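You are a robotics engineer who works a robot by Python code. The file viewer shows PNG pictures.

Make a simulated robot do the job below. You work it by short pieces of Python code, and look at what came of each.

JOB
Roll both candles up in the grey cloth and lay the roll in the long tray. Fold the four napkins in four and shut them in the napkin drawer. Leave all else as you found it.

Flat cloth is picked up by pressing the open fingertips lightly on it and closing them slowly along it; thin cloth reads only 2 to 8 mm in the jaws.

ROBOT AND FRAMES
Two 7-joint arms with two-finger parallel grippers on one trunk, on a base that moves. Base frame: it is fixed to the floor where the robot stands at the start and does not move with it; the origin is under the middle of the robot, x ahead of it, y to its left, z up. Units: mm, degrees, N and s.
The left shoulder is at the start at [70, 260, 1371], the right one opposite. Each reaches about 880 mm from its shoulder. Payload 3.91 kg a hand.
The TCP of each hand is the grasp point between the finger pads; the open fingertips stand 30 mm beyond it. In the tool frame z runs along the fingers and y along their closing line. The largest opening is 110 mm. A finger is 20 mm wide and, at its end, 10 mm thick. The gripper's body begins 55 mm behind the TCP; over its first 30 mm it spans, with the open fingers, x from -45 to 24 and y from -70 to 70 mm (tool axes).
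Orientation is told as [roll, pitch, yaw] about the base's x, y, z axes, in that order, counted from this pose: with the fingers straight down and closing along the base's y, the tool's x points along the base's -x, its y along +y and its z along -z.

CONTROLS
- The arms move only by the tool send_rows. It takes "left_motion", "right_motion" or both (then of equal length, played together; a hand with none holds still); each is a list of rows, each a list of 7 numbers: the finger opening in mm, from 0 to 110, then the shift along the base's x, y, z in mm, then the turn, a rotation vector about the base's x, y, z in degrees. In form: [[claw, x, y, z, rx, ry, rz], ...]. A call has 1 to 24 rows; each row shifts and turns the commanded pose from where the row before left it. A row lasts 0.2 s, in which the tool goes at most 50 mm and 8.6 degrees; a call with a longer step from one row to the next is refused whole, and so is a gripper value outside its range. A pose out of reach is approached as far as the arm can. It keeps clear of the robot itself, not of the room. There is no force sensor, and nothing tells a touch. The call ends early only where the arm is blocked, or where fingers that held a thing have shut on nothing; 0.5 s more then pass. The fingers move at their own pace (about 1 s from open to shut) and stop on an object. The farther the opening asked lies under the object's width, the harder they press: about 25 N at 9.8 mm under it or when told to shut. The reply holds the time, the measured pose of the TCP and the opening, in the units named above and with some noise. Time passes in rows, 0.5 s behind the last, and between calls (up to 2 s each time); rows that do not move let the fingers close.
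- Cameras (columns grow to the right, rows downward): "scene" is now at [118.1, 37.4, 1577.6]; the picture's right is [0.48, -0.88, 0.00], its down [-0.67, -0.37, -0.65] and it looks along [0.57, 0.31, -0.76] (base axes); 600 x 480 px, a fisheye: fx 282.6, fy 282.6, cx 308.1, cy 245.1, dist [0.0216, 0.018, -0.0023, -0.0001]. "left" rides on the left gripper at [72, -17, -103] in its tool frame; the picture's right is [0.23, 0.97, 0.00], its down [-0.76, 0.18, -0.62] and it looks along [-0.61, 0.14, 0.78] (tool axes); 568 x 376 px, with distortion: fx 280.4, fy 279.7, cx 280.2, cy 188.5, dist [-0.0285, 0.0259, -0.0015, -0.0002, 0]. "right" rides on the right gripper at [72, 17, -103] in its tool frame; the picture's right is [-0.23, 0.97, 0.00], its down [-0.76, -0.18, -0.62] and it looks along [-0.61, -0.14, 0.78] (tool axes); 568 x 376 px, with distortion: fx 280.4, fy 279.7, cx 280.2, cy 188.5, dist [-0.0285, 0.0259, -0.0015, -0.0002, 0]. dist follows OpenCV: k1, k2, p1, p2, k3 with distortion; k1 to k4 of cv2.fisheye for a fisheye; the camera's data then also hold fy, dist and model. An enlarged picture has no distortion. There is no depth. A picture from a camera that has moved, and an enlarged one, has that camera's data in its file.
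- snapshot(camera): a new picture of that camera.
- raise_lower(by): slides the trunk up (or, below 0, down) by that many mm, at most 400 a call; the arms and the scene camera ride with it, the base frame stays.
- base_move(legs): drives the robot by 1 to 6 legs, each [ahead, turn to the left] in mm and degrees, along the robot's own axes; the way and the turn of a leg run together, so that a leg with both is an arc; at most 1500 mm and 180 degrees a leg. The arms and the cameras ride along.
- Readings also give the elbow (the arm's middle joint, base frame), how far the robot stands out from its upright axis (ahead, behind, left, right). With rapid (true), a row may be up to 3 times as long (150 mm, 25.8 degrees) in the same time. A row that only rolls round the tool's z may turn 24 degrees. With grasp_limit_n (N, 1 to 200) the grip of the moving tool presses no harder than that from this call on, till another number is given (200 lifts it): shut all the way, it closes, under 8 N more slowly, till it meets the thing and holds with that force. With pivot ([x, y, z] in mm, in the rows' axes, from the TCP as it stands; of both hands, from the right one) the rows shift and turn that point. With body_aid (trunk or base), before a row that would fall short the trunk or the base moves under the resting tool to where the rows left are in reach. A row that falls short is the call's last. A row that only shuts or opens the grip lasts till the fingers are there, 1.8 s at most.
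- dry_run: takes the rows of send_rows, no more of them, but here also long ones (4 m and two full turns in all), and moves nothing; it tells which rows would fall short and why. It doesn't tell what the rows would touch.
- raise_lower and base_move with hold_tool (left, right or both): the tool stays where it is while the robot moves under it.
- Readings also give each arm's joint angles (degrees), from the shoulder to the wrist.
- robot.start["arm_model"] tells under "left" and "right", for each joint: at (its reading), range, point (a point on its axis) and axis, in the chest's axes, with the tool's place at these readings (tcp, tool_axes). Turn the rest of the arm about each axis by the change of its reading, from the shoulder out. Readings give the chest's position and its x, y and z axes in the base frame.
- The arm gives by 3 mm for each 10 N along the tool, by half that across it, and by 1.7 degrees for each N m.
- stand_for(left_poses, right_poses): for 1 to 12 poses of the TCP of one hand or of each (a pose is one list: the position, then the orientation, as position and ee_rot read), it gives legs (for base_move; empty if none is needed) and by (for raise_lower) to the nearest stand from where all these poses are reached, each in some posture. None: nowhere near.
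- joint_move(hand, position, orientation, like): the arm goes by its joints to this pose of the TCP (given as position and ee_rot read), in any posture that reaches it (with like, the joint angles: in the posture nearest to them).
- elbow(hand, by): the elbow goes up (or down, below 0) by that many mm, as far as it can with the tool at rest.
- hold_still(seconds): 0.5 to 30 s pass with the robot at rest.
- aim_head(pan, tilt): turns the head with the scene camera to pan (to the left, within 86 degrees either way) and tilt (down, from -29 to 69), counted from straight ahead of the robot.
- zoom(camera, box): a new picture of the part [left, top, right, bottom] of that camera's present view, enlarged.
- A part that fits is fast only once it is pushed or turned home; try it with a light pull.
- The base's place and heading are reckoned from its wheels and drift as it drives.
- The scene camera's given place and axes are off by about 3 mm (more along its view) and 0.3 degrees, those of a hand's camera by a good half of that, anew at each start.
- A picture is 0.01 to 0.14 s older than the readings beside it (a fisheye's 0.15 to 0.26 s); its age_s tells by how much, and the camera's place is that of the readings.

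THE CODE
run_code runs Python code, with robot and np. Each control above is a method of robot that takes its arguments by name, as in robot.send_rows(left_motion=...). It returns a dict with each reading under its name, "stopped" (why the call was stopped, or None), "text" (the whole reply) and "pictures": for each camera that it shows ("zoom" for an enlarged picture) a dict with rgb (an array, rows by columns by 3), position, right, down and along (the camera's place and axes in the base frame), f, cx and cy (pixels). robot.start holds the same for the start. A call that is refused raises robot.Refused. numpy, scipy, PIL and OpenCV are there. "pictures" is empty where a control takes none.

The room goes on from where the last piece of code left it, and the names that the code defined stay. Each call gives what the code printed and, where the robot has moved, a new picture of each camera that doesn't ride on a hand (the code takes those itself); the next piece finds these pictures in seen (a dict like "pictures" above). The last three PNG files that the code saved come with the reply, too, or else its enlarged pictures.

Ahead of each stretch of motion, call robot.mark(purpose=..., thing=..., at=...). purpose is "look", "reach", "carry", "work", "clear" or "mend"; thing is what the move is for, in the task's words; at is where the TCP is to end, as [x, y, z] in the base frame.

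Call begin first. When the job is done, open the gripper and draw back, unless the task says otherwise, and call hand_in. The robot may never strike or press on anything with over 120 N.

Request:
begin()

```text
The code runs in /workdir/runs/start0.
t: 0.0
left_position: [458.9, 464.7, 841.9]
left_ee_rot: [0.0, 0.0, 0.0]
left_gripper_width: 110.0
left_joint angles: [13.7, 6.6, 28.8, 84.0, -5.9, -99.2, -23.7]
left_elbow: [185.0, 319.0, 1013.0]
right_position: [454.9, -45.5, 904.5]
right_ee_rot: [0.0, 0.0, 0.0]
right_gripper_width: 110.0
right_joint angles: [15.9, -6.3, -32.6, 93.2, 9.8, -110.2, 23.7]
right_elbow: [198.0, -202.0, 1018.0]
trunk travel left (down, up): [-881.0, 59.0]
robot x, y, heading: [-2.2, -0.4, -0.0]
stands out: [510.0, 280.0, 540.0, 320.0]
chest position: [0.2, 0.2, 1370.4]
chest axes: [[1.0, 0.0, -0.0001], [0.0, 1.0, -0.0001], [0.0001, 0.0001, 1.0]]
head pan, tilt: [28.7, 49.5]
at 0 s; pictures: scene
```

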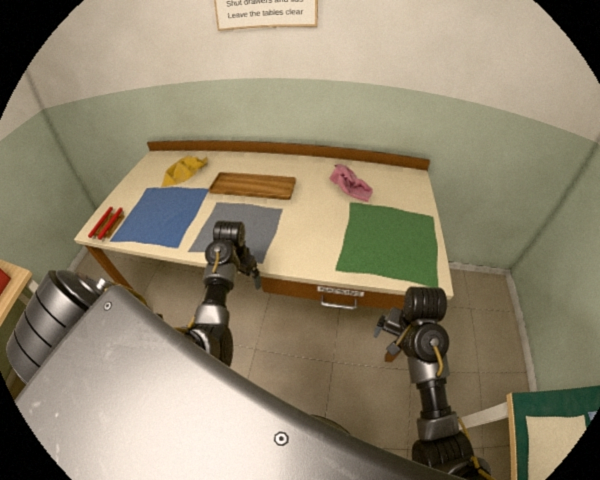

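```python
import pprint
print(robot.start.keys())
pprint.pprint(robot.start['arm_model'])
p=robot.start['pictures']['scene']
print({k:v for k,v in p.items() if k!='rgb'})
r=robot.zoom(camera='scene', box=[60,130,300,320])
print(r['text'])
r=robot.zoom(camera='scene', box=[250,130,490,320])
r=robot.zoom(camera='scene', box=[200,0,340,80])
```

```text
dict_keys(['stopped', 'text', 't', 'left_position', 'left_ee_rot', 'left_gripper_width', 'left_joint angles', 'left_elbow', 'right_position', 'right_ee_rot', 'right_gripper_width', 'right_joint angles', 'right_elbow', 'trunk travel left (down, up)', 'robot x, y, heading', 'stands out', 'chest position', 'chest axes', 'head pan, tilt', 'pictures', 'arm_model'])
{'left': {'at': [13.7, 6.6, 28.82, 83.99, -5.88, -99.19, -23.69],
          'axis': [[0.0, -1.0, -0.0001],
                   [0.9715, 0.0, 0.2369],
                   [-0.2354, -0.1151, 0.9651],
                   [0.4922, -0.8703, 0.0163],
                   [-0.1464, -0.0643, 0.9871],
                   [0.4018, -0.9157, -0.0001],
                   [-0.0002, -0.0002, 1.0]],
          'point': [[69.8, 187.6, 0.1],
                    [69.8, 260.0, 0.1],
                    [96.5, 273.0, -109.4],
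                    [184.9, 318.4, -357.0],
                    [388.5, 433.7, -350.7],
                    [458.6, 464.4, -338.3],
                    [458.6, 464.4, -393.3]],
          'range': [[-66.0, 170.0],
                    [-23.0, 147.0],
                    [-147.0, 147.0],
                    [2.0, 144.0],
                    [-84.0, 84.0],
                    [-115.0, 115.0],
                    [-172.0, 172.0]],
          'slides': [False, False, False, False, False, False, False],
          'tcp': [458.7, 464.5, -528.3],
          'tool_axes': [[-1.0, 0.0, -0.0002],
                        [0.0, 1.0, 0.0002],
                        [0.0002, 0.0002, -1.0]]},
 'right': {'at': [15.94, -6.31, -32.6, 93.17, 9.84, -110.21, 23.74],
           'axis': [[0.0, -1.0, -0.0001],
                    [-0.9615, 0.0, -0.2748],
                    [0.2732, 0.1101, -0.9556],
                    [0.5435, -0.8374, 0.0589],
                    [0.3166, 0.1395, -0.9382],
                    [0.4026, -0.9154, -0.0002],
                    [0.0004, 0.0004, -1.0]],
           'point': [[69.8, -188.0, 0.1],
                     [69.8, -260.3, 0.0],
                     [100.8, -247.9, -108.4],
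                     [197.8, -202.1, -352.6],
                     [388.0, -75.1, -302.6],
                     [454.6, -45.8, -275.8],
                     [454.6, -45.8, -330.8]],
           'range': [[-66.0, 170.0],
                     [-23.0, 147.0],
                     [-147.0, 147.0],
                     [2.0, 144.0],
                     [-84.0, 84.0],
                     [-115.0, 115.0],
                     [-172.0, 172.0]],
           'slides': [False, False, False, False, False, False, False],
           'tcp': [454.7, -45.8, -465.8],
           'tool_axes': [[-1.0, 0.0, -0.0004],
                         [0.0, 1.0, 0.0004],
                         [0.0004, 0.0004, -1.0]]}}
{'position': array([ 118.1,   37.4, 1577.6]), 'right': array([ 4.802e-01, -8.772e-01,  1.000e-04]), 'down': array([-0.6674, -0.3654, -0.6489]), 'along': array([ 0.5692,  0.3116, -0.7609]), 'f': 282.6, 'cx': 308.1, 'cy': 245.1, 'fy': 282.6, 'dist': array([ 0.0216,  0.018 , -0.0023, -0.0001]), 'model': 'fisheye', 'age_s': 0.161}
1.76 times; it has an f, cx and cy of its own
at 0 s; pictures: 002_zoom.png, 003_zoom.png, 004_zoom.png
```

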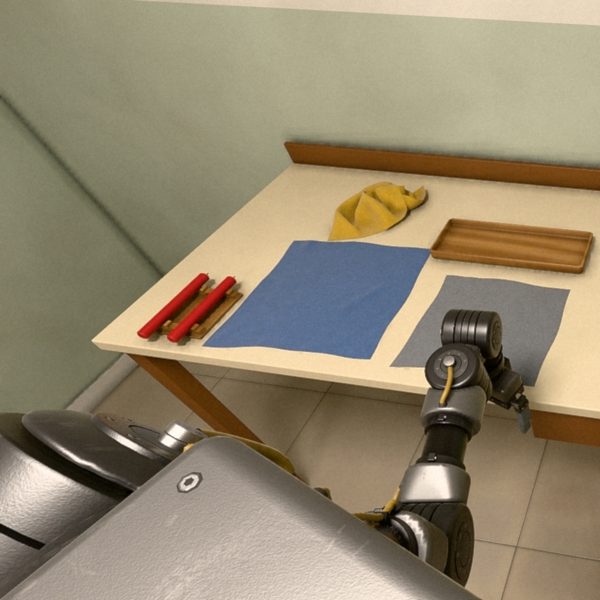

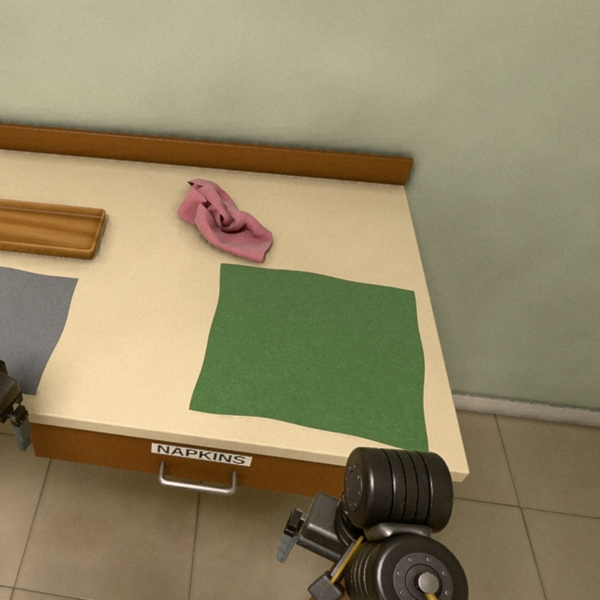

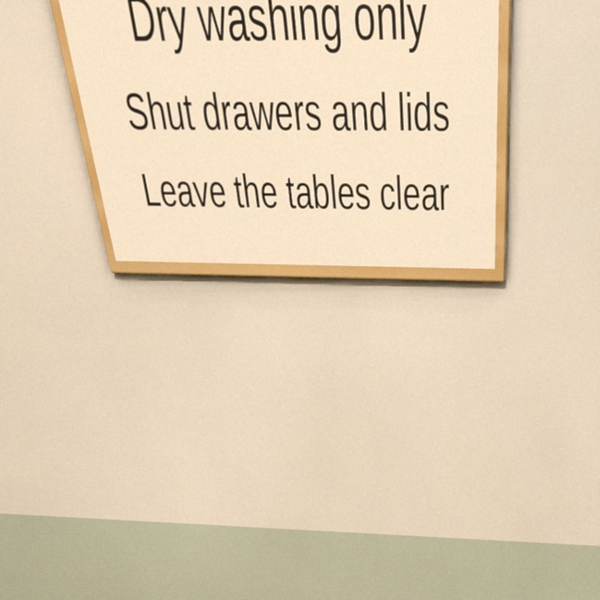

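```python
import cv2, os
from PIL import Image
from scipy.spatial.transform import Rotation as Rot
def save(img,name,scale=1):
    im=Image.fromarray(np.asarray(img).astype(np.uint8))
    if scale!=1: im=im.resize((int(im.width*scale),int(im.height*scale)),Image.LANCZOS)
    im.save(name)
def snap(c):
    return robot.snapshot(camera=c)['pictures'][c]
def zoom(c,box):
    return robot.zoom(camera=c,box=[int(b) for b in box])['pictures']['zoom']
S0=snap('scene'); L0=snap('left'); R0=snap('right')
for p in (L0,R0): print({k:v for k,v in p.items() if k!='rgb'})
save(L0['rgb'],'l0.png',1.5); save(R0['rgb'],'r0.png',1.5); save(S0['rgb'],'s0.png',2)
```

```text
{'position': array([386.1, 447.3, 945.2]), 'right': array([-0.2261,  0.9741,  0.0013]), 'down': array([0.7621, 0.1761, 0.6232]), 'along': array([ 0.6068,  0.1419, -0.782 ]), 'f': 280.4, 'cx': 280.2, 'cy': 188.5, 'fy': 279.7, 'dist': array([-0.0285,  0.0259, -0.0015, -0.0002,  0.    ]), 'model': 'radial', 'age_s': 0.03}
{'position': array([ 381.6,  -29.5, 1007.7]), 'right': array([0.2281, 0.9736, 0.0014]), 'down': array([ 0.7616, -0.1793,  0.6229]), 'along': array([ 0.6067, -0.141 , -0.7823]), 'f': 280.4, 'cx': 280.2, 'cy': 188.5, 'fy': 279.7, 'dist': array([-0.0285,  0.0259, -0.0015, -0.0002,  0.    ]), 'model': 'radial', 'age_s': 0.022}
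at 0 s; pictures: l0.png, r0.png, s0.png
```

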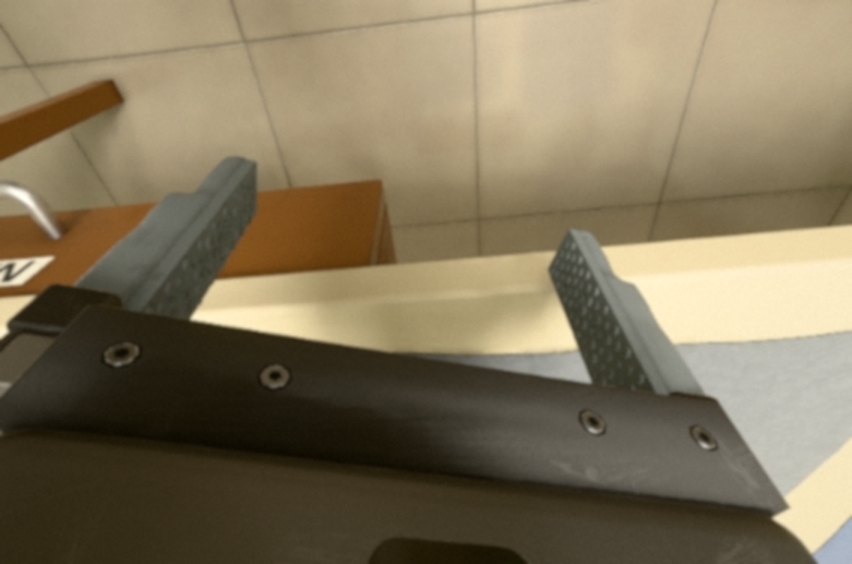

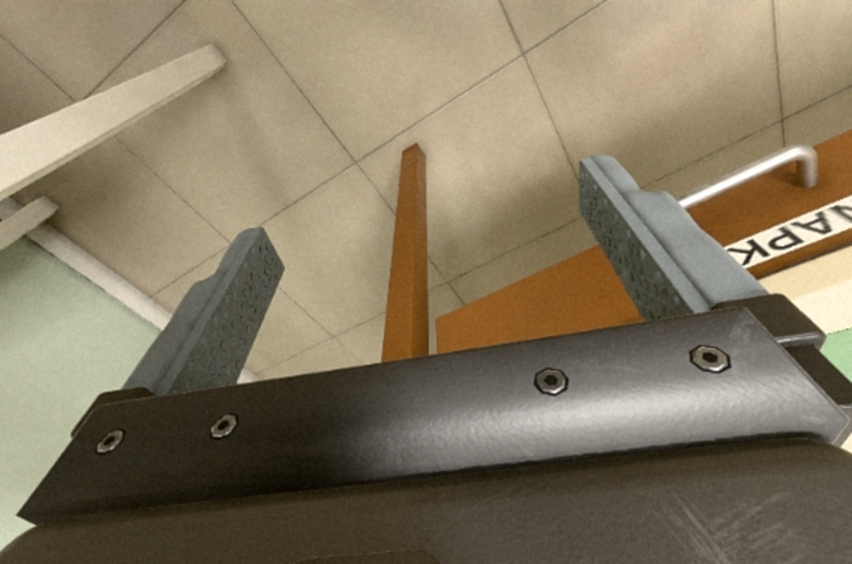

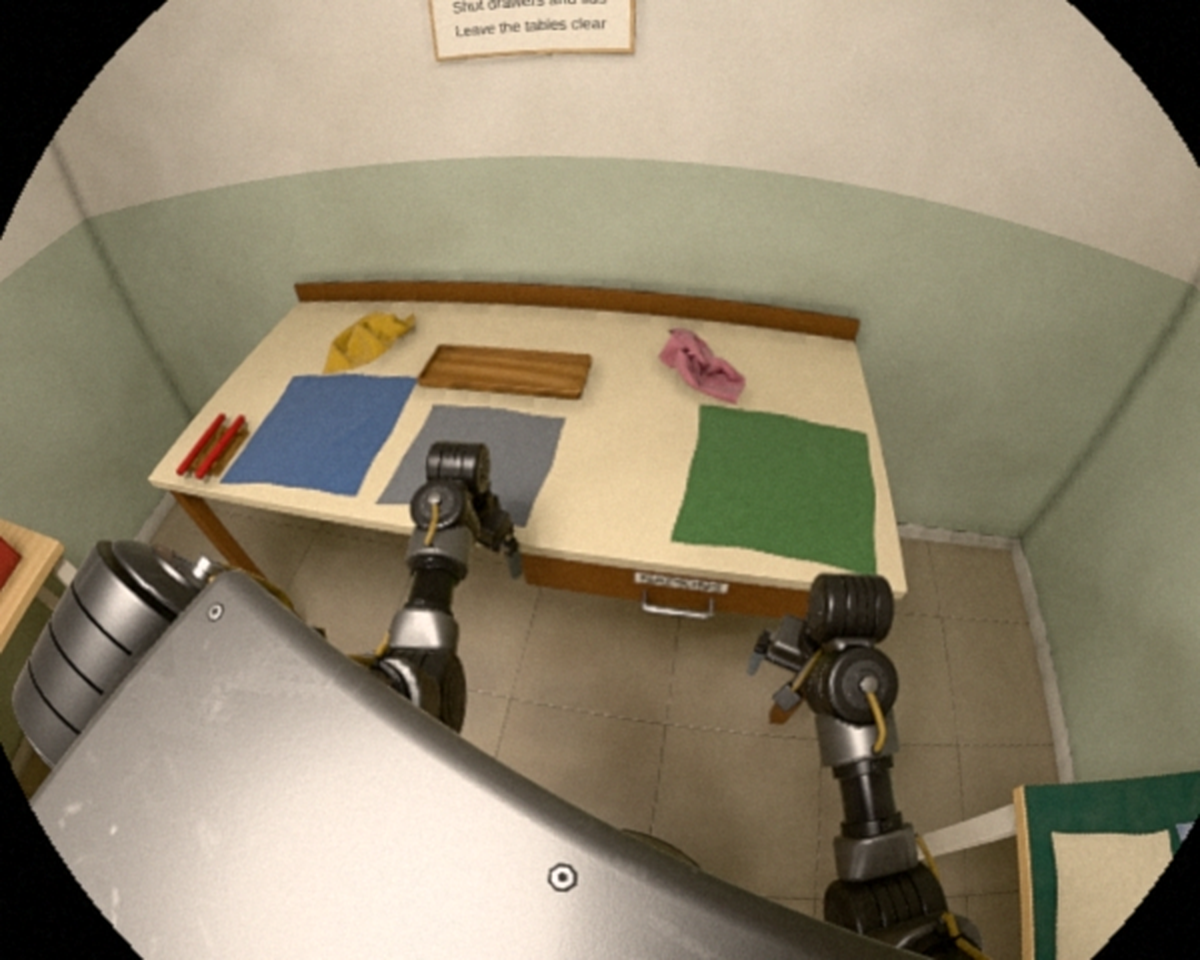

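```python
def ray(p,u,v):
    u=np.atleast_1d(np.asarray(u,float)); v=np.atleast_1d(np.asarray(v,float))
    K=np.array([[p['f'],0,p['cx']],[0,p.get('fy',p['f']),p['cy']],[0,0,1.]])
    m=p.get('model',None)
    if m=='fisheye':
        x=(u-p['cx'])/p['f']; y=(v-p['cy'])/p.get('fy',p['f'])
        td=np.hypot(x,y); th=td.copy(); k=p['dist']
        for i in range(20):
            th=td/(1+k[0]*th**2+k[1]*th**4+k[2]*th**6+k[3]*th**8)
        s=np.sin(th)/np.maximum(td,1e-9)
        d=np.stack([x*s,y*s,np.cos(th)],1)
    elif m is not None and 'dist' in p and np.any(p['dist']):
        q=cv2.undistortPoints(np.stack([u,v],1).reshape(-1,1,2),K,np.array(p['dist'],float)).reshape(-1,2)
        d=np.c_[q,np.ones(len(q))]
    else:
        d=np.stack([(u-p['cx'])/p['f'],(v-p['cy'])/p.get('fy',p['f']),np.ones(len(u))],1)
    M=np.array([p['right'],p['down'],p['along']],float)
    D=d@M; D/=np.linalg.norm(D,axis=1,keepdims=True)
    return D
def proj(p,P):
    P=np.asarray(P,float); sh=P.shape[:-1]; P=P.reshape(-1,3)
    M=np.array([p['right'],p['down'],p['along']],float)
    c=(P-np.array(p['position']))@np.linalg.inv(M)
    m=p.get('model',None); fy=p.get('fy',p['f'])
    if m=='fisheye':
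        r=np.hypot(c[:,0],c[:,1]); th=np.arctan2(r,c[:,2]); k=p['dist']
        td=th*(1+k[0]*th**2+k[1]*th**4+k[2]*th**6+k[3]*th**8)
        x=c[:,0]/np.maximum(r,1e-9)*td; y=c[:,1]/np.maximum(r,1e-9)*td
    else:
        z=np.maximum(c[:,2],1e-6); x=c[:,0]/z; y=c[:,1]/z
        if m is not None and 'dist' in p:
            k1,k2,p1,p2,k3=p['dist']; x=np.clip(x,-3,3); y=np.clip(y,-3,3); r2=x*x+y*y
            f=1+k1*r2+k2*r2*r2+k3*r2**3
            x,y=x*f+2*p1*x*y+p2*(r2+2*x*x), y*f+p1*(r2+2*y*y)+2*p2*x*y
    return np.stack([x*p['f']+p['cx'],y*fy+p['cy']],1).reshape(sh+(2,))
def hit(p,u,v,z):
    D=ray(p,u,v); o=np.array(p['position'],float)
    t=(z-o[2])/D[:,2]
    R=o+D*t[:,None]
    return R[0] if np.isscalar(u) else R
def tri(obs):
    A=np.zeros((3,3)); b=np.zeros(3); L=[]
    for p,u,v in obs:
        d=ray(p,u,v)[0]; o=np.array(p['position'],float); M=np.eye(3)-np.outer(d,d); A+=M; b+=M@o; L.append((M,o))
    X=np.linalg.solve(A,b)
    return X,[float(np.linalg.norm(M@(X-o))) for M,o in L]
np.set_printoptions(precision=1,suppress=True,linewidth=160)
Za=zoom('scene',[235,240,335,320]); Zb=zoom('left',[0,80,300,280]); Zc=zoom('right',[360,60,568,230])
print({k:v for k,v in Za.items() if k!='rgb'},Za['rgb'].shape,Zb['rgb'].shape,Zc['rgb'].shape)
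```

```text
{'position': array([ 118.1,   37.4, 1577.6]), 'right': array([ 0.5, -0.9,  0. ]), 'down': array([-0.7, -0.4, -0.6]), 'along': array([ 0.6,  0.3, -0.8]), 'f': 1631.8, 'cx': 440.9, 'cy': 88.8, 'age_s': 0.161} (600, 600, 3) (377, 568, 3) (377, 568, 3)
at 0 s; pictures: 008_zoom.png, 009_zoom.png, 010_zoom.png
```

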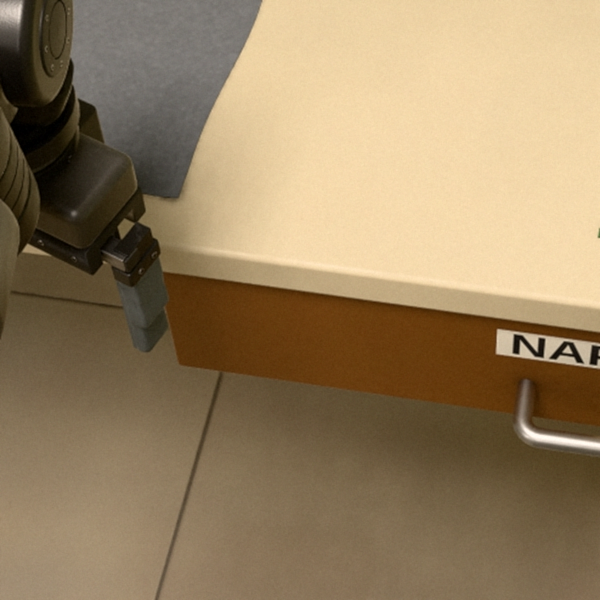

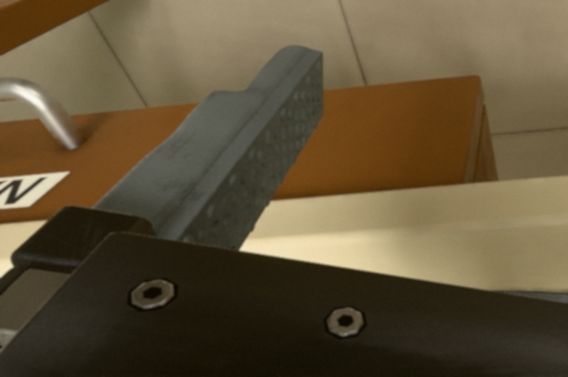

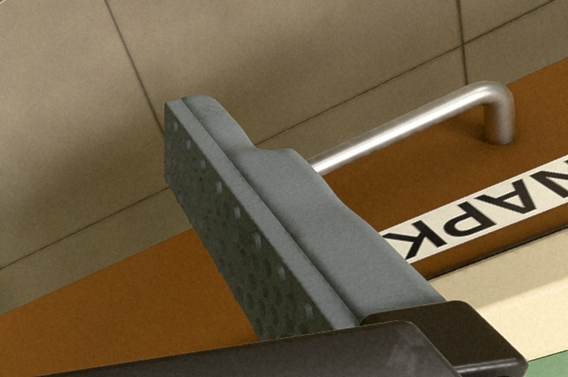

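```python
np.set_printoptions(precision=2,suppress=True,linewidth=160)
print('drawer bottom left',tri([(Za,181,365),(Zb,479,75)]))
print('label bottom left',tri([(Za,497,354),(Zb,70,172)]))
print('post root',tri([(Za,527,384),(Zb,70,143),(Zc,499,137)]))
Zd=zoom('left',[200,130,568,375]); Ze=zoom('scene',[180,210,280,290]); Zf=zoom('right',[440,130,568,260])
```

```text
drawer bottom left (array([521.15, 449.91, 655.91]), [0.9973483666981202, 0.9973483666980055])
label bottom left (array([587.37, 255.69, 726.65]), [0.46382475302217424, 0.463824753021943])
post root (array([592.69, 236.76, 698.41]), [0.27435014283327996, 0.02409538610055473, 0.29195284143195155])
at 0 s; pictures: 011_zoom.png, 012_zoom.png, 013_zoom.png
```

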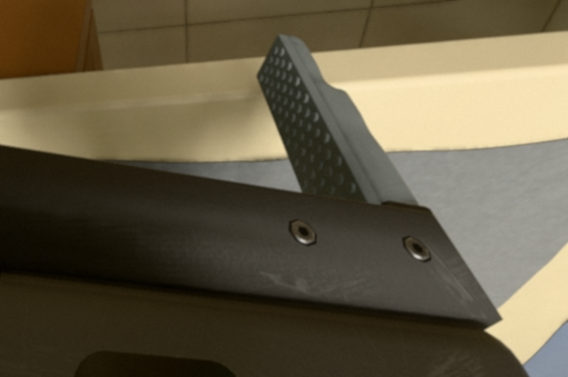

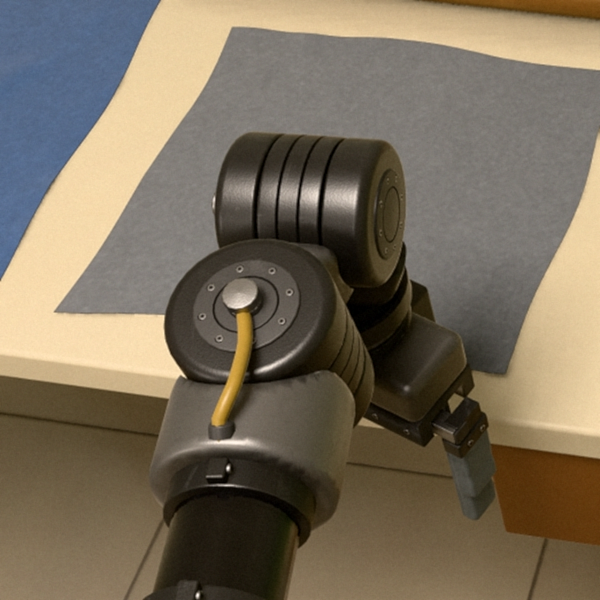

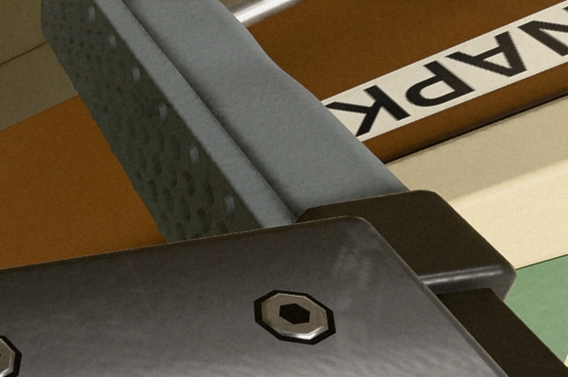

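```python
# grey near edge in left zoom -> compare with scene zoom for several heights
for z in (760,770,775,780,785,790,800):
    a=hit(Zd,[110,200,280,395,480,566],[160,163,160,152,149,140],z)
    b=hit(Ze,[55,100,163,478,505],[312,313,315,371,375],z)
    c=hit(Zd,[500,566],[318,245],z); 
    e=hit(Zd,[527,566],[366,320],z);
    print(z,'L',a[:,:2].round().tolist(),'\n   S',b[:,:2].round().tolist(),'\n   Lside',c[:,:2].round().tolist(),'Sside',hit(Ze,[55,100,140],[312,245,185],z)[:,:2].round().tolist())
```

```text
760 L [[589.0, 483.0], [579.0, 541.0], [564.0, 590.0], [541.0, 657.0], [527.0, 707.0], [508.0, 753.0]] 
   S [[469.0, 771.0], [483.0, 744.0], [502.0, 705.0], [566.0, 490.0], [572.0, 472.0]] 
   Lside [[726.0, 900.0], [605.0, 853.0]] Sside [[469.0, 771.0], [529.0, 788.0], [586.0, 805.0]]
770 L [[578.0, 481.0], [568.0, 535.0], [555.0, 582.0], [533.0, 646.0], [519.0, 693.0], [501.0, 737.0]] 
   S [[465.0, 762.0], [478.0, 735.0], [497.0, 697.0], [561.0, 484.0], [566.0, 467.0]] 
   Lside [[707.0, 875.0], [593.0, 831.0]] Sside [[465.0, 762.0], [524.0, 779.0], [581.0, 795.0]]
775 L [[572.0, 480.0], [563.0, 533.0], [550.0, 578.0], [529.0, 640.0], [515.0, 686.0], [498.0, 728.0]] 
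   S [[462.0, 758.0], [476.0, 731.0], [495.0, 693.0], [558.0, 482.0], [564.0, 464.0]] 
   Lside [[698.0, 863.0], [587.0, 820.0]] Sside [[462.0, 758.0], [521.0, 775.0], [578.0, 791.0]]
780 L [[567.0, 479.0], [558.0, 530.0], [545.0, 574.0], [524.0, 634.0], [512.0, 679.0], [495.0, 720.0]] 
   S [[460.0, 753.0], [474.0, 727.0], [493.0, 689.0], [555.0, 479.0], [561.0, 462.0]] 
   Lside [[689.0, 851.0], [581.0, 809.0]] Sside [[460.0, 753.0], [519.0, 770.0], [575.0, 786.0]]
785 L [[561.0, 478.0], [553.0, 528.0], [540.0, 570.0], [520.0, 629.0], [508.0, 672.0], [491.0, 712.0]] 
   S [[458.0, 749.0], [472.0, 722.0], [490.0, 685.0], [552.0, 476.0], [558.0, 459.0]] 
   Lside [[680.0, 839.0], [575.0, 798.0]] Sside [[458.0, 749.0], [516.0, 765.0], [572.0, 781.0]]
790 L [[556.0, 478.0], [547.0, 525.0], [535.0, 567.0], [516.0, 623.0], [504.0, 665.0], [488.0, 704.0]] 
   S [[456.0, 744.0], [470.0, 718.0], [488.0, 681.0], [550.0, 473.0], [555.0, 456.0]] 
   Lside [[671.0, 826.0], [569.0, 787.0]] Sside [[456.0, 744.0], [514.0, 761.0], [569.0, 777.0]]
800 L [[545.0, 476.0], [537.0, 520.0], [526.0, 559.0], [508.0, 612.0], [496.0, 651.0], [482.0, 687.0]] 
   S [[452.0, 735.0], [465.0, 709.0], [483.0, 672.0], [544.0, 468.0], [550.0, 451.0]] 
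   Lside [[652.0, 802.0], [558.0, 765.0]] Sside [[452.0, 735.0], [509.0, 752.0], [564.0, 767.0]]
at 0 s; pictures: none, as the robot has not moved
```

```python
TH=np.radians(18.6); ZT=790.
def Rz(a): 
    c,s=np.cos(a),np.sin(a); return np.array([[c,-s,0],[s,c,0],[0,0,1.]])
def T2B(P): return np.asarray(P,float)@Rz(TH).T
def B2T(P): return np.asarray(P,float)@Rz(TH)
def ortho(pics,x0,x1,y0,y1,z=None,s=1.0,grid=50,name=None,marks=None):
    # table axes; picture: up = +X, left = +Y
    if z is None: z=ZT
    if isinstance(pics,dict): pics=[pics]
    H=int((x1-x0)*s); W=int((y1-y0)*s)
    X=x1-(np.arange(H)+.5)/s; Y=y1-(np.arange(W)+.5)/s
    XX,YY=np.meshgrid(X,Y,indexing='ij')
    P=T2B(np.stack([XX,YY,np.full_like(XX,z)],-1))
    out=np.zeros((H,W,3),np.uint8); best=np.full((H,W),-1e9)
    for p in pics:
        uv=proj(p,P).astype(np.float32); h,w=p['rgb'].shape[:2]
        im=cv2.remap(np.ascontiguousarray(p['rgb']).astype(np.uint8),uv[...,0],uv[...,1],cv2.INTER_CUBIC)
        m=np.minimum(np.minimum(uv[...,0],w-1-uv[...,0]),np.minimum(uv[...,1],h-1-uv[...,1]))
        fr=((P-np.array(p['position']))@np.array(p['along']))>0
        sc=np.where((m>0)&fr,p['f']+np.minimum(m,200)*0.1,-1e9)
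        k=sc>best; out[k]=im[k]; best[k]=sc[k]
    raw=out.copy()
    if grid:
        ov=out.copy()
        for x in range(int(np.ceil(x0/grid)*grid),int(x1)+1,grid):
            r=int((x1-x)*s); cv2.line(ov,(0,r),(W,r),(0,0,0),1)
        for y in range(int(np.ceil(y0/grid)*grid),int(y1)+1,grid):
            c=int((y1-y)*s); cv2.line(ov,(c,0),(c,H),(0,0,0),1)
        out=cv2.addWeighted(out,.78,ov,.22,0)
        for x in range(int(np.ceil(x0/grid)*grid),int(x1)+1,grid):
            r=int((x1-x)*s); cv2.putText(out,str(x),(2,r-2),0,.38,(255,0,0),1,cv2.LINE_AA)
        st=grid if grid*s>=36 else 2*grid
        for y in range(int(np.ceil(y0/st)*st),int(y1)+1,st):
            c=int((y1-y)*s); cv2.putText(out,str(y),(c+1,H-4),0,.38,(255,0,0),1,cv2.LINE_AA)
    if marks is not None:
        for m in marks: cv2.drawMarker(out,(int((y1-m[1])*s),int((x1-m[0])*s)),(255,0,255),cv2.MARKER_CROSS,10,1)
    if name: save(out,name)
    return raw
def scene_tiles(x0,x1,y0,y1,z=None,size=130):
    # zoom tiles covering the table region
    if z is None: z=ZT
    S=snap('scene')
    g=np.array([[x,y,z] for x in np.linspace(x0,x1,12) for y in np.linspace(y0,y1,12)])
    uv=proj(S,T2B(g)); uv[:,0]=np.clip(uv[:,0],0,599); uv[:,1]=np.clip(uv[:,1],0,479)
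    lo=uv.min(0); hi=uv.max(0); n=np.maximum(1,np.ceil((hi-lo)/(size*0.85))).astype(int)
    T=[S]
    for i in range(n[0]):
        for j in range(n[1]):
            c=lo+(hi-lo)*(np.array([i,j])+.5)/n
            b=[c[0]-size/2,c[1]-size/2,c[0]+size/2,c[1]+size/2]
            b=[max(0,b[0]),max(0,b[1]),min(600,b[2]),min(480,b[3])]
            try: T.append(zoom('scene',b))
            except Exception as e: print(e)
    return T
T0=scene_tiles(600,1350,-500,1400)
print(len(T0))
_=ortho(T0,520,1400,-520,1400,s=0.8,name='map0.png')
```

```text
9
at 0 s; pictures: map0.png
```

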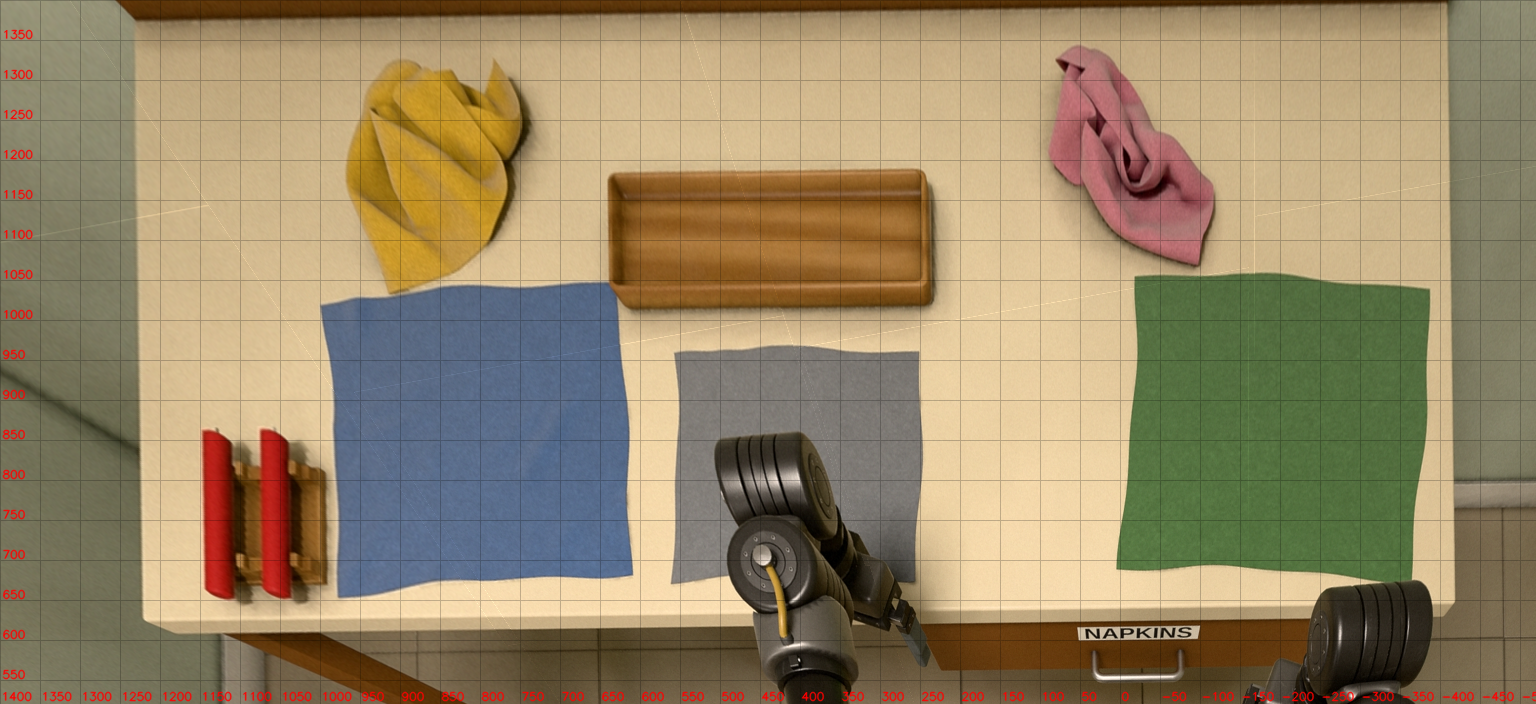

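```python
TH=np.radians(19.3)
robot.mark(purpose='look',thing='room around the table',at=[458.9,464.7,841.9])
r=robot.aim_head(pan=80,tilt=35); print(r['text'])
SL=snap('scene'); save(SL['rgb'],'sl.png',2)
r=robot.aim_head(pan=-70,tilt=40)
SR=snap('scene'); save(SR['rgb'],'sr.png',2)
```

```text
t: 1.6
left_position: [458.9, 464.7, 841.9]
left_ee_rot: [0.0, 0.0, 0.0]
left_gripper_width: 110.0
left_joint angles: [13.7, 6.6, 28.8, 84.0, -5.9, -99.2, -23.7]
left_elbow: [185.0, 319.0, 1013.0]
right_position: [454.9, -45.5, 904.5]
right_ee_rot: [0.0, 0.0, 0.0]
right_gripper_width: 110.0
right_joint angles: [15.9, -6.3, -32.6, 93.2, 9.8, -110.2, 23.7]
right_elbow: [198.0, -202.0, 1018.0]
trunk travel left (down, up): [-881.0, 59.0]
robot x, y, heading: [-2.2, -0.4, -0.0]
stands out: [510.0, 280.0, 540.0, 320.0]
chest position: [0.2, 0.2, 1370.4]
chest axes: [[1.0, 0.0, -0.0001], [0.0, 1.0, -0.0002], [0.0001, 0.0002, 1.0]]
head pan, tilt: [80.1, 35.0]
at 4 s; pictures: scene, sl.png, sr.png
```

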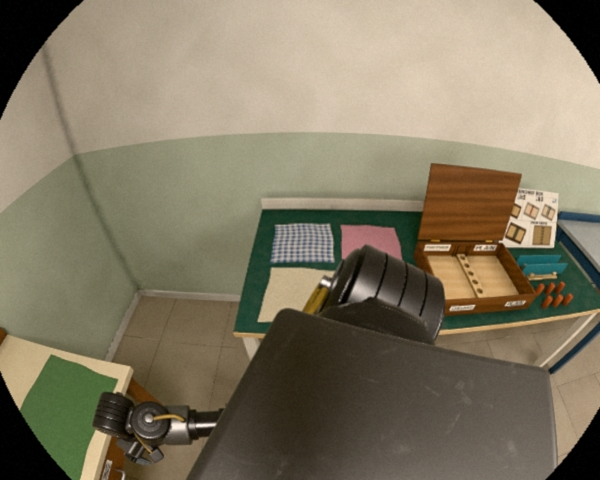

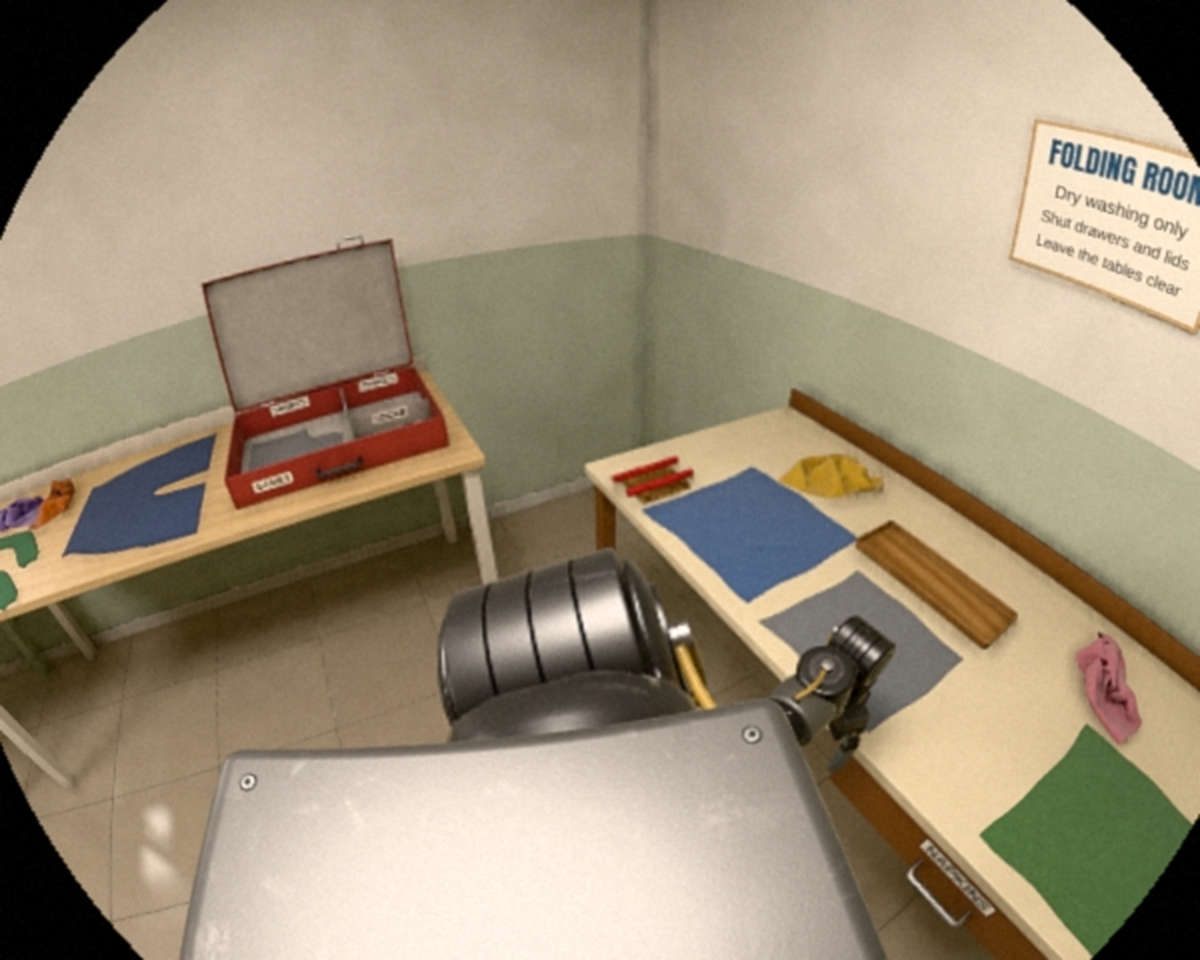

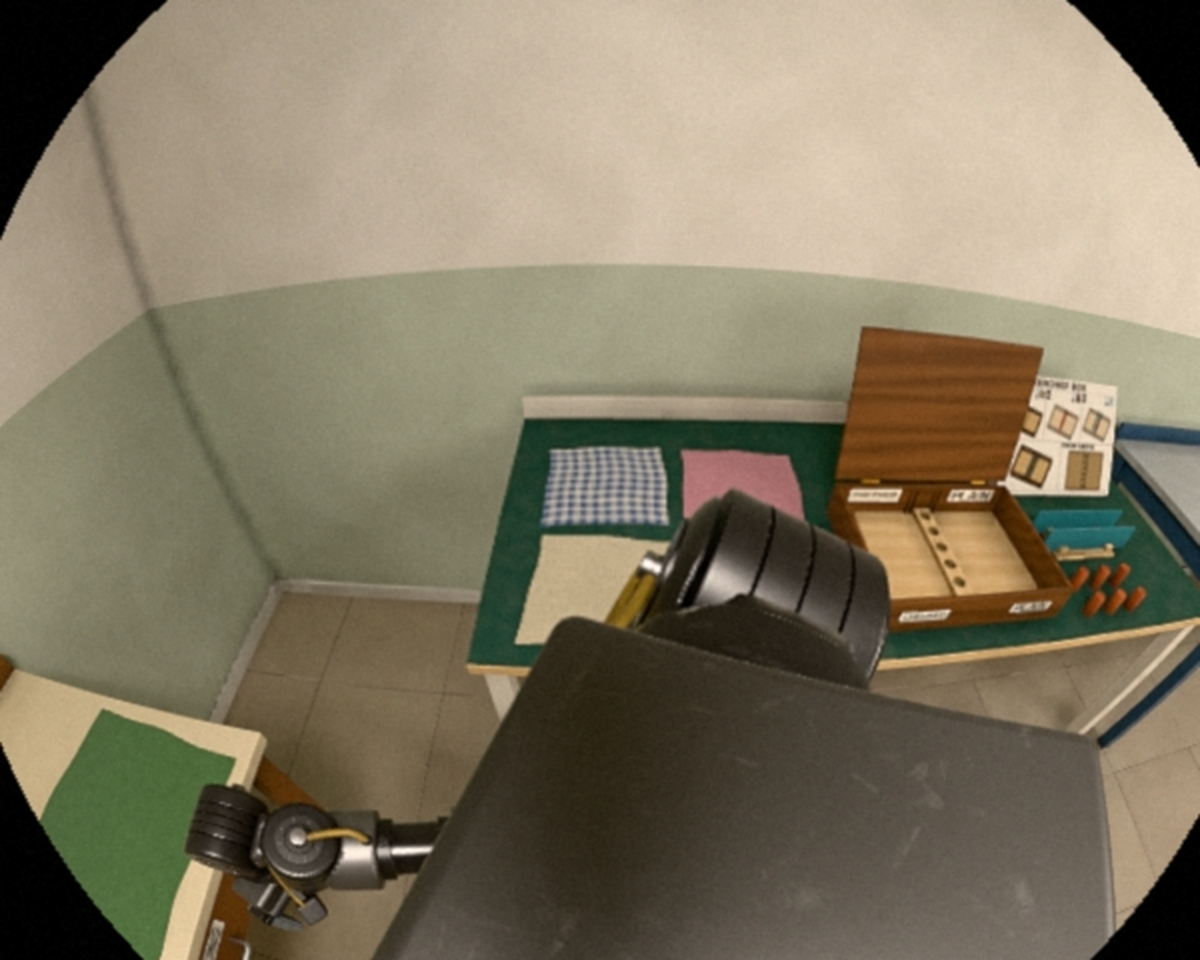

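```python
for z in (720,790):
    print('left table corner',B2T(hit(SL,485/2,460/2,z)),B2T(hit(SL,1,615/2,z)))
    print('right table corner',B2T(hit(SR,468/2,665/2,z)),B2T(hit(SR,1190/2,622/2,z)))
print('leg foot',B2T(hit(SL,70/2,783/2,0)))
# table corner triangulation from the three head poses is too narrow; print table corners
print(B2T(hit(SL,585/2,463/2,ZT)),B2T(hit(SR,262/2,735/2,ZT)))
print(robot.start['text'])
r=robot.dry_run(left_motion=[[110,300,0,100,0,0,0]]); print(r)
```

```text
left table corner [ 437.02 1484.14  720.  ] [-1162.34  1474.77   720.  ]
right table corner [ 325.12 -641.36  720.  ] [-1407.84  -636.28   720.  ]
left table corner [ 409.42 1370.73  790.  ] [-1062.54  1362.1    790.  ]
right table corner [ 302.9  -597.98  790.  ] [-1290.83  -593.3    790.  ]
leg foot [-1415.26  1407.25     0.  ]
[ 642.88 1219.83  790.  ] [ 637.23 -420.15  790.  ]
t: 0.0
left_position: [458.9, 464.7, 841.9]
left_ee_rot: [0.0, 0.0, 0.0]
left_gripper_width: 110.0
left_joint angles: [13.7, 6.6, 28.8, 84.0, -5.9, -99.2, -23.7]
left_elbow: [185.0, 319.0, 1013.0]
right_position: [454.9, -45.5, 904.5]
right_ee_rot: [0.0, 0.0, 0.0]
right_gripper_width: 110.0
right_joint angles: [15.9, -6.3, -32.6, 93.2, 9.8, -110.2, 23.7]
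right_elbow: [198.0, -202.0, 1018.0]
trunk travel left (down, up): [-881.0, 59.0]
robot x, y, heading: [-2.2, -0.4, -0.0]
stands out: [510.0, 280.0, 540.0, 320.0]
chest position: [0.2, 0.2, 1370.4]
chest axes: [[1.0, 0.0, -0.0001], [0.0, 1.0, -0.0001], [0.0001, 0.0001, 1.0]]
head pan, tilt: [28.7, 49.5]
{'stopped': None, 'text': 'left hand would fall short: row 1 (row 1: the arm is stretched; short by 89.0 mm and 0.0 degrees; no clear posture reaches the last pose from here; it does with the base 100.0 mm ahead and 0.0 to the left and the trunk moved by -150.0; with body_aid the robot looks for a place from which the rows are in reach)', 'left hand would fall short': 'row 1 (row 1: the arm is stretched; short by 89.0 mm and 0.0 degrees; no clear posture reaches the last pose from here; it does with the base 100.0 mm ahead and 0.0 to the left and the trunk moved by -150.0; with body_aid the robot looks for a place from which the rows are in reach)', 'pictures': {}}
at 4 s; pictures: scene
```

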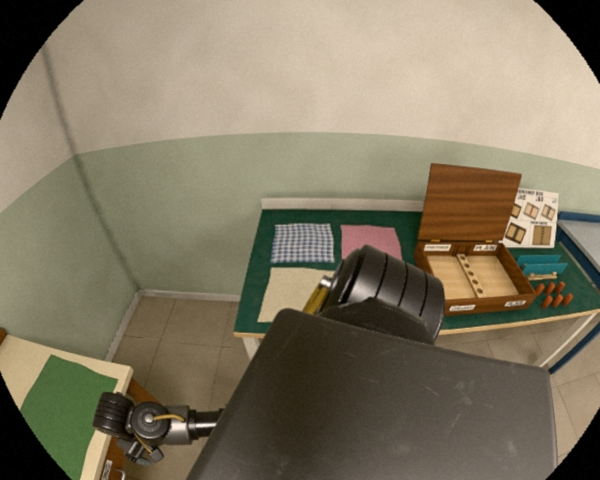

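```python
import time
from scipy.optimize import least_squares
from scipy.spatial.transform import Slerp
OFF=np.zeros(3)
def T2B(P): return np.asarray(P,float)@Rz(TH).T+OFF
def B2T(P): return (np.asarray(P,float)-OFF)@Rz(TH)
R00=np.diag([-1.,1,-1])
def ori(yaw=0,pitch=0,roll=0):
    # table-frame orientation: yaw about z first (tool spin), then lean about table Y (pitch), then about table X (roll)
    return (Rot.from_euler('x',roll,degrees=True)*Rot.from_euler('y',pitch,degrees=True)*Rot.from_euler('z',yaw,degrees=True)).as_matrix()@R00
def ee2R(e): return Rot.from_euler('xyz',e,degrees=True).as_matrix()@R00
def R2ee(R): return Rot.from_matrix(R@R00.T).as_euler('xyz',degrees=True)
AM=robot.start['arm_model']
def fk(h,q,full=False):
    m=AM[h]; R=np.eye(3); t=np.zeros(3); pts=[]
    for i in range(7):
        a=np.array(m['axis'][i]); a=a/np.linalg.norm(a); p=np.array(m['point'][i])
        pts.append(R@p+t)
        Ri=Rot.from_rotvec(a*np.radians(q[i]-m['at'][i])).as_matrix()
        t=t+R@(p-Ri@p); R=R@Ri
    P=R@np.array(m['tcp'])+t; Q=R@np.array(m['tool_axes']).T
    return (P,Q,np.array(pts)) if full else (P,Q)
def ik(h,P,Q,stand,q0=None,w=0.02):
    # P,Q table frame; stand=(x,y,heading,chest z)
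    Rb=Rz(np.radians(stand[2])); Pc=Rb.T@(np.array(P,float)-np.array([stand[0],stand[1],stand[3]])); Qc=Rb.T@Q
    rg=np.array(AM[h]['range']); q0=np.array(AM[h]['at'] if q0 is None else q0,float)
    q0=np.clip(q0,rg[:,0]+3,rg[:,1]-3)
    def f(q):
        p,R=fk(h,q); return np.r_[p-Pc,Rot.from_matrix(R@Qc.T).as_rotvec()*300,w*(q-q0)]
    s=least_squares(f,q0,bounds=(rg[:,0]+2,rg[:,1]-2),max_nfev=60)
    return s.x,np.linalg.norm(s.fun[:6])
ST=dict(robot.start)
def upd(r):
    for k,v in r.items():
        if k not in('pictures','text'): ST[k]=v
    return r
def pose(h): return B2T(ST[h+'_position']), Rz(TH).T@ee2R(ST[h+'_ee_rot'])
def stand():
    x,y,a=ST['robot x, y, heading']; c=B2T(ST['chest position']); return (c[0],c[1],a-np.degrees(TH),c[2])
def show():
    for h in('left','right'):
        P,Q=pose(h); print(h,P.round(1),'z-axis',Q[:,2].round(2),'y-axis',Q[:,1].round(2),'w',ST[h+'_gripper_width'],'q',np.round(ST[h+'_joint angles']).astype(int).tolist(),'elb',B2T(ST[h+'_elbow']).round())
    print('stand',np.round(stand(),1),'out',ST['stands out'],'t',ST['t'],'stopped',ST['stopped'],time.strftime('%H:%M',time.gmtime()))
for st in [(370,560,0,1330),(400,560,0,1280)]:
  print(st)
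  for h,P,Q in [('left',(745,1090,835),ori(0)),('left',(770,405,820),ori(-90)),('left',(690,540,820),ori(-90)),('right',(690,275,820),ori(90)),('right',(690,275,820),ori(-90)),('right',(950,405,830),ori(90)),('right',(1085,430,830),ori(90)),('left',(1085,430,830),ori(-90)),('left',(800,405,950),ori(-90))]:
    q,e=ik(h,P,Q,st); print(h,P,q.round(),round(e,1))
```

```text
(370, 560, 0, 1330)
left (745, 1090, 835) [   9.    6.   44.   96.   -7. -107.  -37.] 0.0
left (770, 405, 820) [ 19. -21. -47.  68.  -7. -94. -33.] 14.0
left (690, 540, 820) [  -0.  -10.  -34.   99.  -31. -107.  -26.] 0.0
right (690, 275, 820) [ -13.   -3.    8.  119.   -5. -106.  -94.] 0.0
right (690, 275, 820) [ -11.   13.  -14.  118.   33. -107.   75.] 0.0
right (950, 405, 830) [ 31.  -5.  -2.  64. -37. -96. -49.] 0.0
right (1085, 430, 830) [ 59. -10.  -6.  10.  -0. -67. -79.] 32.0
left (1085, 430, 830) [ 55. -21. -25.  19. -22. -64. -38.] 116.5
left (800, 405, 950) [  29.  -21.  -57.   80.   33. -113.  -61.] 25.0
(400, 560, 0, 1280)
left (745, 1090, 835) [   6.    6.   44.  106.   -0. -113.  -44.] 15.8
left (770, 405, 820) [  19.  -21.  -59.   77.   23. -105.  -51.] 3.8
left (690, 540, 820) [   2.   -3.  -52.  110.   -0. -113.  -38.] 9.1
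right (690, 275, 820) [ -17.   -1.    5.  130.    2. -113.  -96.] 6.5
right (690, 275, 820) [ -17.   -1.    5.  130.    2. -113.   84.] 6.6
right (950, 405, 830) [  25.   -9.    0.   82.  -27. -109.  -61.] 0.0
right (1085, 430, 830) [ 56.  -7.  -8.  26. -20. -81. -59.] 0.1
left (1085, 430, 830) [ 57. -21. -24.  23. -32. -70. -28.] 87.3
left (800, 405, 950) [  26.  -21.  -57.   88.   22. -113.  -51.] 55.2
at 4 s; pictures: none, as the robot has not moved
```

```python
CMD={}
def sync(*hs):
    for h in hs or ('left','right'):
        CMD[h]=[np.array(ST[h+'_position'],float),ee2R(ST[h+'_ee_rot']),CMD[h][2] if h in CMD else 110.]
sync()
def cur(h): return B2T(CMD[h][0]), Rz(TH).T@CMD[h][1], CMD[h][2]
def ang(A,B): return np.degrees(Rot.from_matrix(B@A.T).magnitude())
def path(h,wps,n=None,v=40,w=7,ease=True,blend=0):
    """wps: list of (P,Q,grip) in table frame (None keeps). returns dense param function and nominal rows"""
    P,Q,g=cur(h); Ps=[P];Qs=[Q];Gs=[g]
    for wp in wps:
        wp=list(wp)+[None]*(3-len(wp))
        Ps.append(Ps[-1] if wp[0] is None else np.array(wp[0],float)); Qs.append(Qs[-1] if wp[1] is None else wp[1]); Gs.append(Gs[-1] if wp[2] is None else wp[2])
    d=[max(np.linalg.norm(Ps[i+1]-Ps[i])/v,ang(Qs[i],Qs[i+1])/w,1e-3) for i in range(len(wps))]
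    return dict(P=np.array(Ps),Q=Qs,G=np.array(Gs,float),d=np.array(d))
def sample(pa,S,u,blend):
    sl=Slerp(S,Rot.from_matrix(np.array(pa['Q'])))
    def pos(t): return np.stack([np.interp(t,S,pa['P'][:,k]) for k in range(3)],-1)
    out=[]
    for t in u:
        b=min(blend,t,S[-1]-t)
        P=pos(t+np.linspace(-b,b,9)).mean(0) if b>1e-6 else pos(t)
        out.append((P,sl(np.clip(t,S[0],S[-1])).as_matrix(),float(np.interp(t,S,pa['G']))))
    return out
def plan(left=None,right=None,v=38,w=6.5,blend=0.8,ease=True):
    pas={h:path(h,x,v=v,w=w) for h,x in(('left',left),('right',right)) if x}
    if len(pas)==2 and len(left)==len(right):
        d=np.maximum(pas['left']['d'],pas['right']['d']); Ss={h:np.r_[0,np.cumsum(d)] for h in pas}
    else:
        Tm=max(p['d'].sum() for p in pas.values()); Ss={h:np.r_[0,np.cumsum(p['d'])]*Tm/p['d'].sum() for h,p in pas.items()}
    Tm=max(S[-1] for S in Ss.values())
    n=max(1,int(np.ceil(Tm+(1 if ease and Tm>1.5 else 0))))
    wt=np.ones(n)
    if ease and n>2: wt[0]=wt[-1]=.5
    u=np.cumsum(wt)/wt.sum()
    return {h:sample(pas[h],Ss[h],u*Ss[h][-1],blend) for h in pas}
def torows(h,seq):
    P,Q,g=cur(h); rows=[]
    for P2,Q2,g2 in seq:
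        dp=Rz(TH)@(np.array(P2)-P); rv=Rz(TH)@Rot.from_matrix(Q2@Q.T).as_rotvec(degrees=True)
        rows.append([round(float(np.clip(g2,0,110)),1)]+[round(float(x),3) for x in np.r_[dp,rv]]); P,Q=np.array(P2),Q2
    return rows
def dry(seqs):
    kw={}
    for h,s in seqs.items():
        if len(s)>24: s=[s[i] for i in np.unique(np.linspace(0,len(s)-1,24).round().astype(int))]
        kw[h+'_motion']=torows(h,s)
    return robot.dry_run(**kw)['text']
def play(seqs,check=True,**kw):
    if check:
        t=dry(seqs)
        if 'fall short' in t and 'body_aid' not in kw: print('DRY:',t); raise RuntimeError('out of reach')
    n=len(next(iter(seqs.values()))); k=int(np.ceil(n/24)); cuts=np.linspace(0,n,k+1).round().astype(int)
    for a,b in zip(cuts[:-1],cuts[1:]):
        r=upd(robot.send_rows(**{h+'_motion':torows(h,s[a:b]) for h,s in seqs.items()},**kw))
        for h,s in seqs.items(): CMD[h]=[T2B(s[b-1][0]),Rz(TH)@s[b-1][1],s[b-1][2]]
        global LAST; LAST=r
        if r['stopped']:
            print('STOPPED',r['stopped']); sync(*seqs.keys()); raise RuntimeError('stopped')
    for h in seqs:
        e=pose(h)[0]-cur(h)[0]
        if np.linalg.norm(e)>2.5: print(h,'off by',e.round(1))
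    return r
def go(left=None,right=None,v=38,w=6.5,blend=0.8,ease=True,check=True,**kw):
    return play(plan(left,right,v,w,blend,ease),check=check,**kw)
def mark(purpose,thing,at): robot.mark(purpose=purpose,thing=thing,at=[float(round(x,1)) for x in T2B(at)])
def legs_end(st,legs):
    x,y,a=st[0],st[1],np.radians(st[2])
    for d,t in legs:
        t=np.radians(t)
        c=d if abs(t)<1e-6 else 2*d/t*np.sin(t/2)
        x+=c*np.cos(a+t/2); y+=c*np.sin(a+t/2); a+=t
    return np.array([x,y,np.degrees(a)])
def drive(legs,**kw):
    r=upd(robot.base_move(legs=[[round(float(a),1),round(float(b),1)] for a,b in legs],**kw)); sync(); 
    if r['stopped']: print('STOPPED',r['stopped'])
    return r
def trunk(by,**kw):
    r=upd(robot.raise_lower(by=float(by),**kw)); sync()
    if r['stopped']: print('STOPPED',r['stopped'])
    return r
def head(pan,tilt): return upd(robot.aim_head(pan=pan,tilt=tilt))
st=stand(); print(st)
s=least_squares(lambda x: legs_end(st,[[0,x[0]],[x[1],0],[230,x[2]]])-[380,490,0],[80,400,-60]); print(s.x)
LEGS=[[0,s.x[0]],[s.x[1],0],[230,s.x[2]]]
pl=plan(left=[(B2T([380,500,945]),Rz(TH).T@ori(0,-8))],right=[(B2T([370,-330,945]),Rz(TH).T@ori(45,-8))])
print(dry(pl))
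```

```text
(np.float64(0.2548630688592905), np.float64(0.12265731177400128), np.float64(-19.3), np.float64(1370.4))
[ 82.11 422.64 -62.81]
left hand would fall short: row 9 (row 9: the arm would meet the robot's body; short by 3.0 mm and 0.0 degrees; another posture of the arm reaches the last pose; with body_aid the robot looks for a place from which the rows are in reach)
right hand would fall short: row 2, 3, 4, 5, 6, 7, 8, 9 (row 2: the arm would meet the robot's body; short by 23.0 mm and 4.0 degrees; another posture of the arm reaches the last pose; with body_aid the robot looks for a place from which the rows are in reach)
at 4 s; pictures: scene
```

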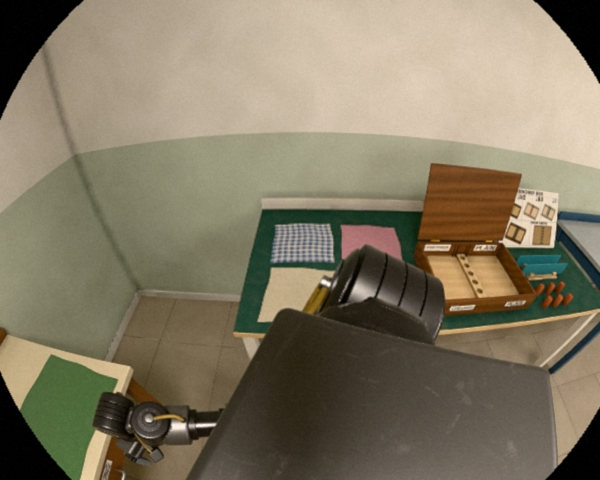

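```python
def short(t):
    import re
    return 'OK' if 'fall short' not in t else re.sub(r'; with body_aid.*','',t.replace('\n',' | '))[:230]
for h,P,y,p in [('left',[380,500,945],0,-8),('left',[380,500,945],0,-20),('left',[400,520,930],0,-10),('left',[420,520,945],0,0),('right',[370,-330,945],45,-25),('right',[420,-330,930],45,-15),('right',[420,-330,905],0,0),('right',[420,-330,905],45,0),('right',[455,-330,905],90,0),('right',[455,-330,905],-90,0),('right',[400,-400,920],0,-20)]:
    print(h,P,y,p,short(dry(plan(**{h:[(B2T(P),Rz(TH).T@ori(y,p))]}))))
```

```text
left [380, 500, 945] 0 -8 left hand would fall short: row 5 (row 5: the arm would meet the robot's body; short by 3.0 mm and 0.0 degrees; another posture of the arm reaches the last pose
left [380, 500, 945] 0 -20 OK
left [400, 520, 930] 0 -10 OK
left [420, 520, 945] 0 0 left hand would fall short: row 4, 5 (row 4: the arm would meet the robot's body; short by 31.0 mm and 0.0 degrees; another posture of the arm reaches the last pose
right [370, -330, 945] 45 -25 right hand would fall short: row 2, 3, 4, 5, 6, 7, 8, 9 (row 2: the arm would meet the robot's body; short by 6.0 mm and 1.0 degrees; another posture of the arm reaches the last pose
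right [420, -330, 930] 45 -15 right hand would fall short: row 2, 3, 4, 5, 6, 7, 8, 9 (row 2: the arm would meet the robot's body; short by 16.0 mm and 3.0 degrees; another posture of the arm reaches the last pose
right [420, -330, 905] 0 0 right hand would fall short: row 3, 4, 5, 6, 7, 8, 9 (row 3: the arm would meet the robot's body; short by 10.0 mm and 0.0 degrees; another posture of the arm reaches the last pose
right [420, -330, 905] 45 0 right hand would fall short: row 2, 3, 4, 5, 6, 7, 8, 9 (row 2: the arm would meet the robot's body; short by 22.0 mm and 4.0 degrees; another posture of the arm reaches the last pose
right [455, -330, 905] 90 0 right hand would fall short: row 2, 3, 4, 5, 6, 7, 8, 9, 10, 11, 12, 13, 14, 15 (row 2: the arm would meet the robot's body; short by 10.0 mm and 3.0 degrees; another posture of the arm reaches the last pose
right [455, -330, 905] -90 0 OK
right [400, -400, 920] 0 -20 right hand would fall short: row 4, 6, 7, 8, 9, 10, 11 (row 4: the arm would meet the robot's body; short by 10.0 mm and 1.0 degrees; another posture of the arm reaches the last pose
at 4 s; pictures: scene
```

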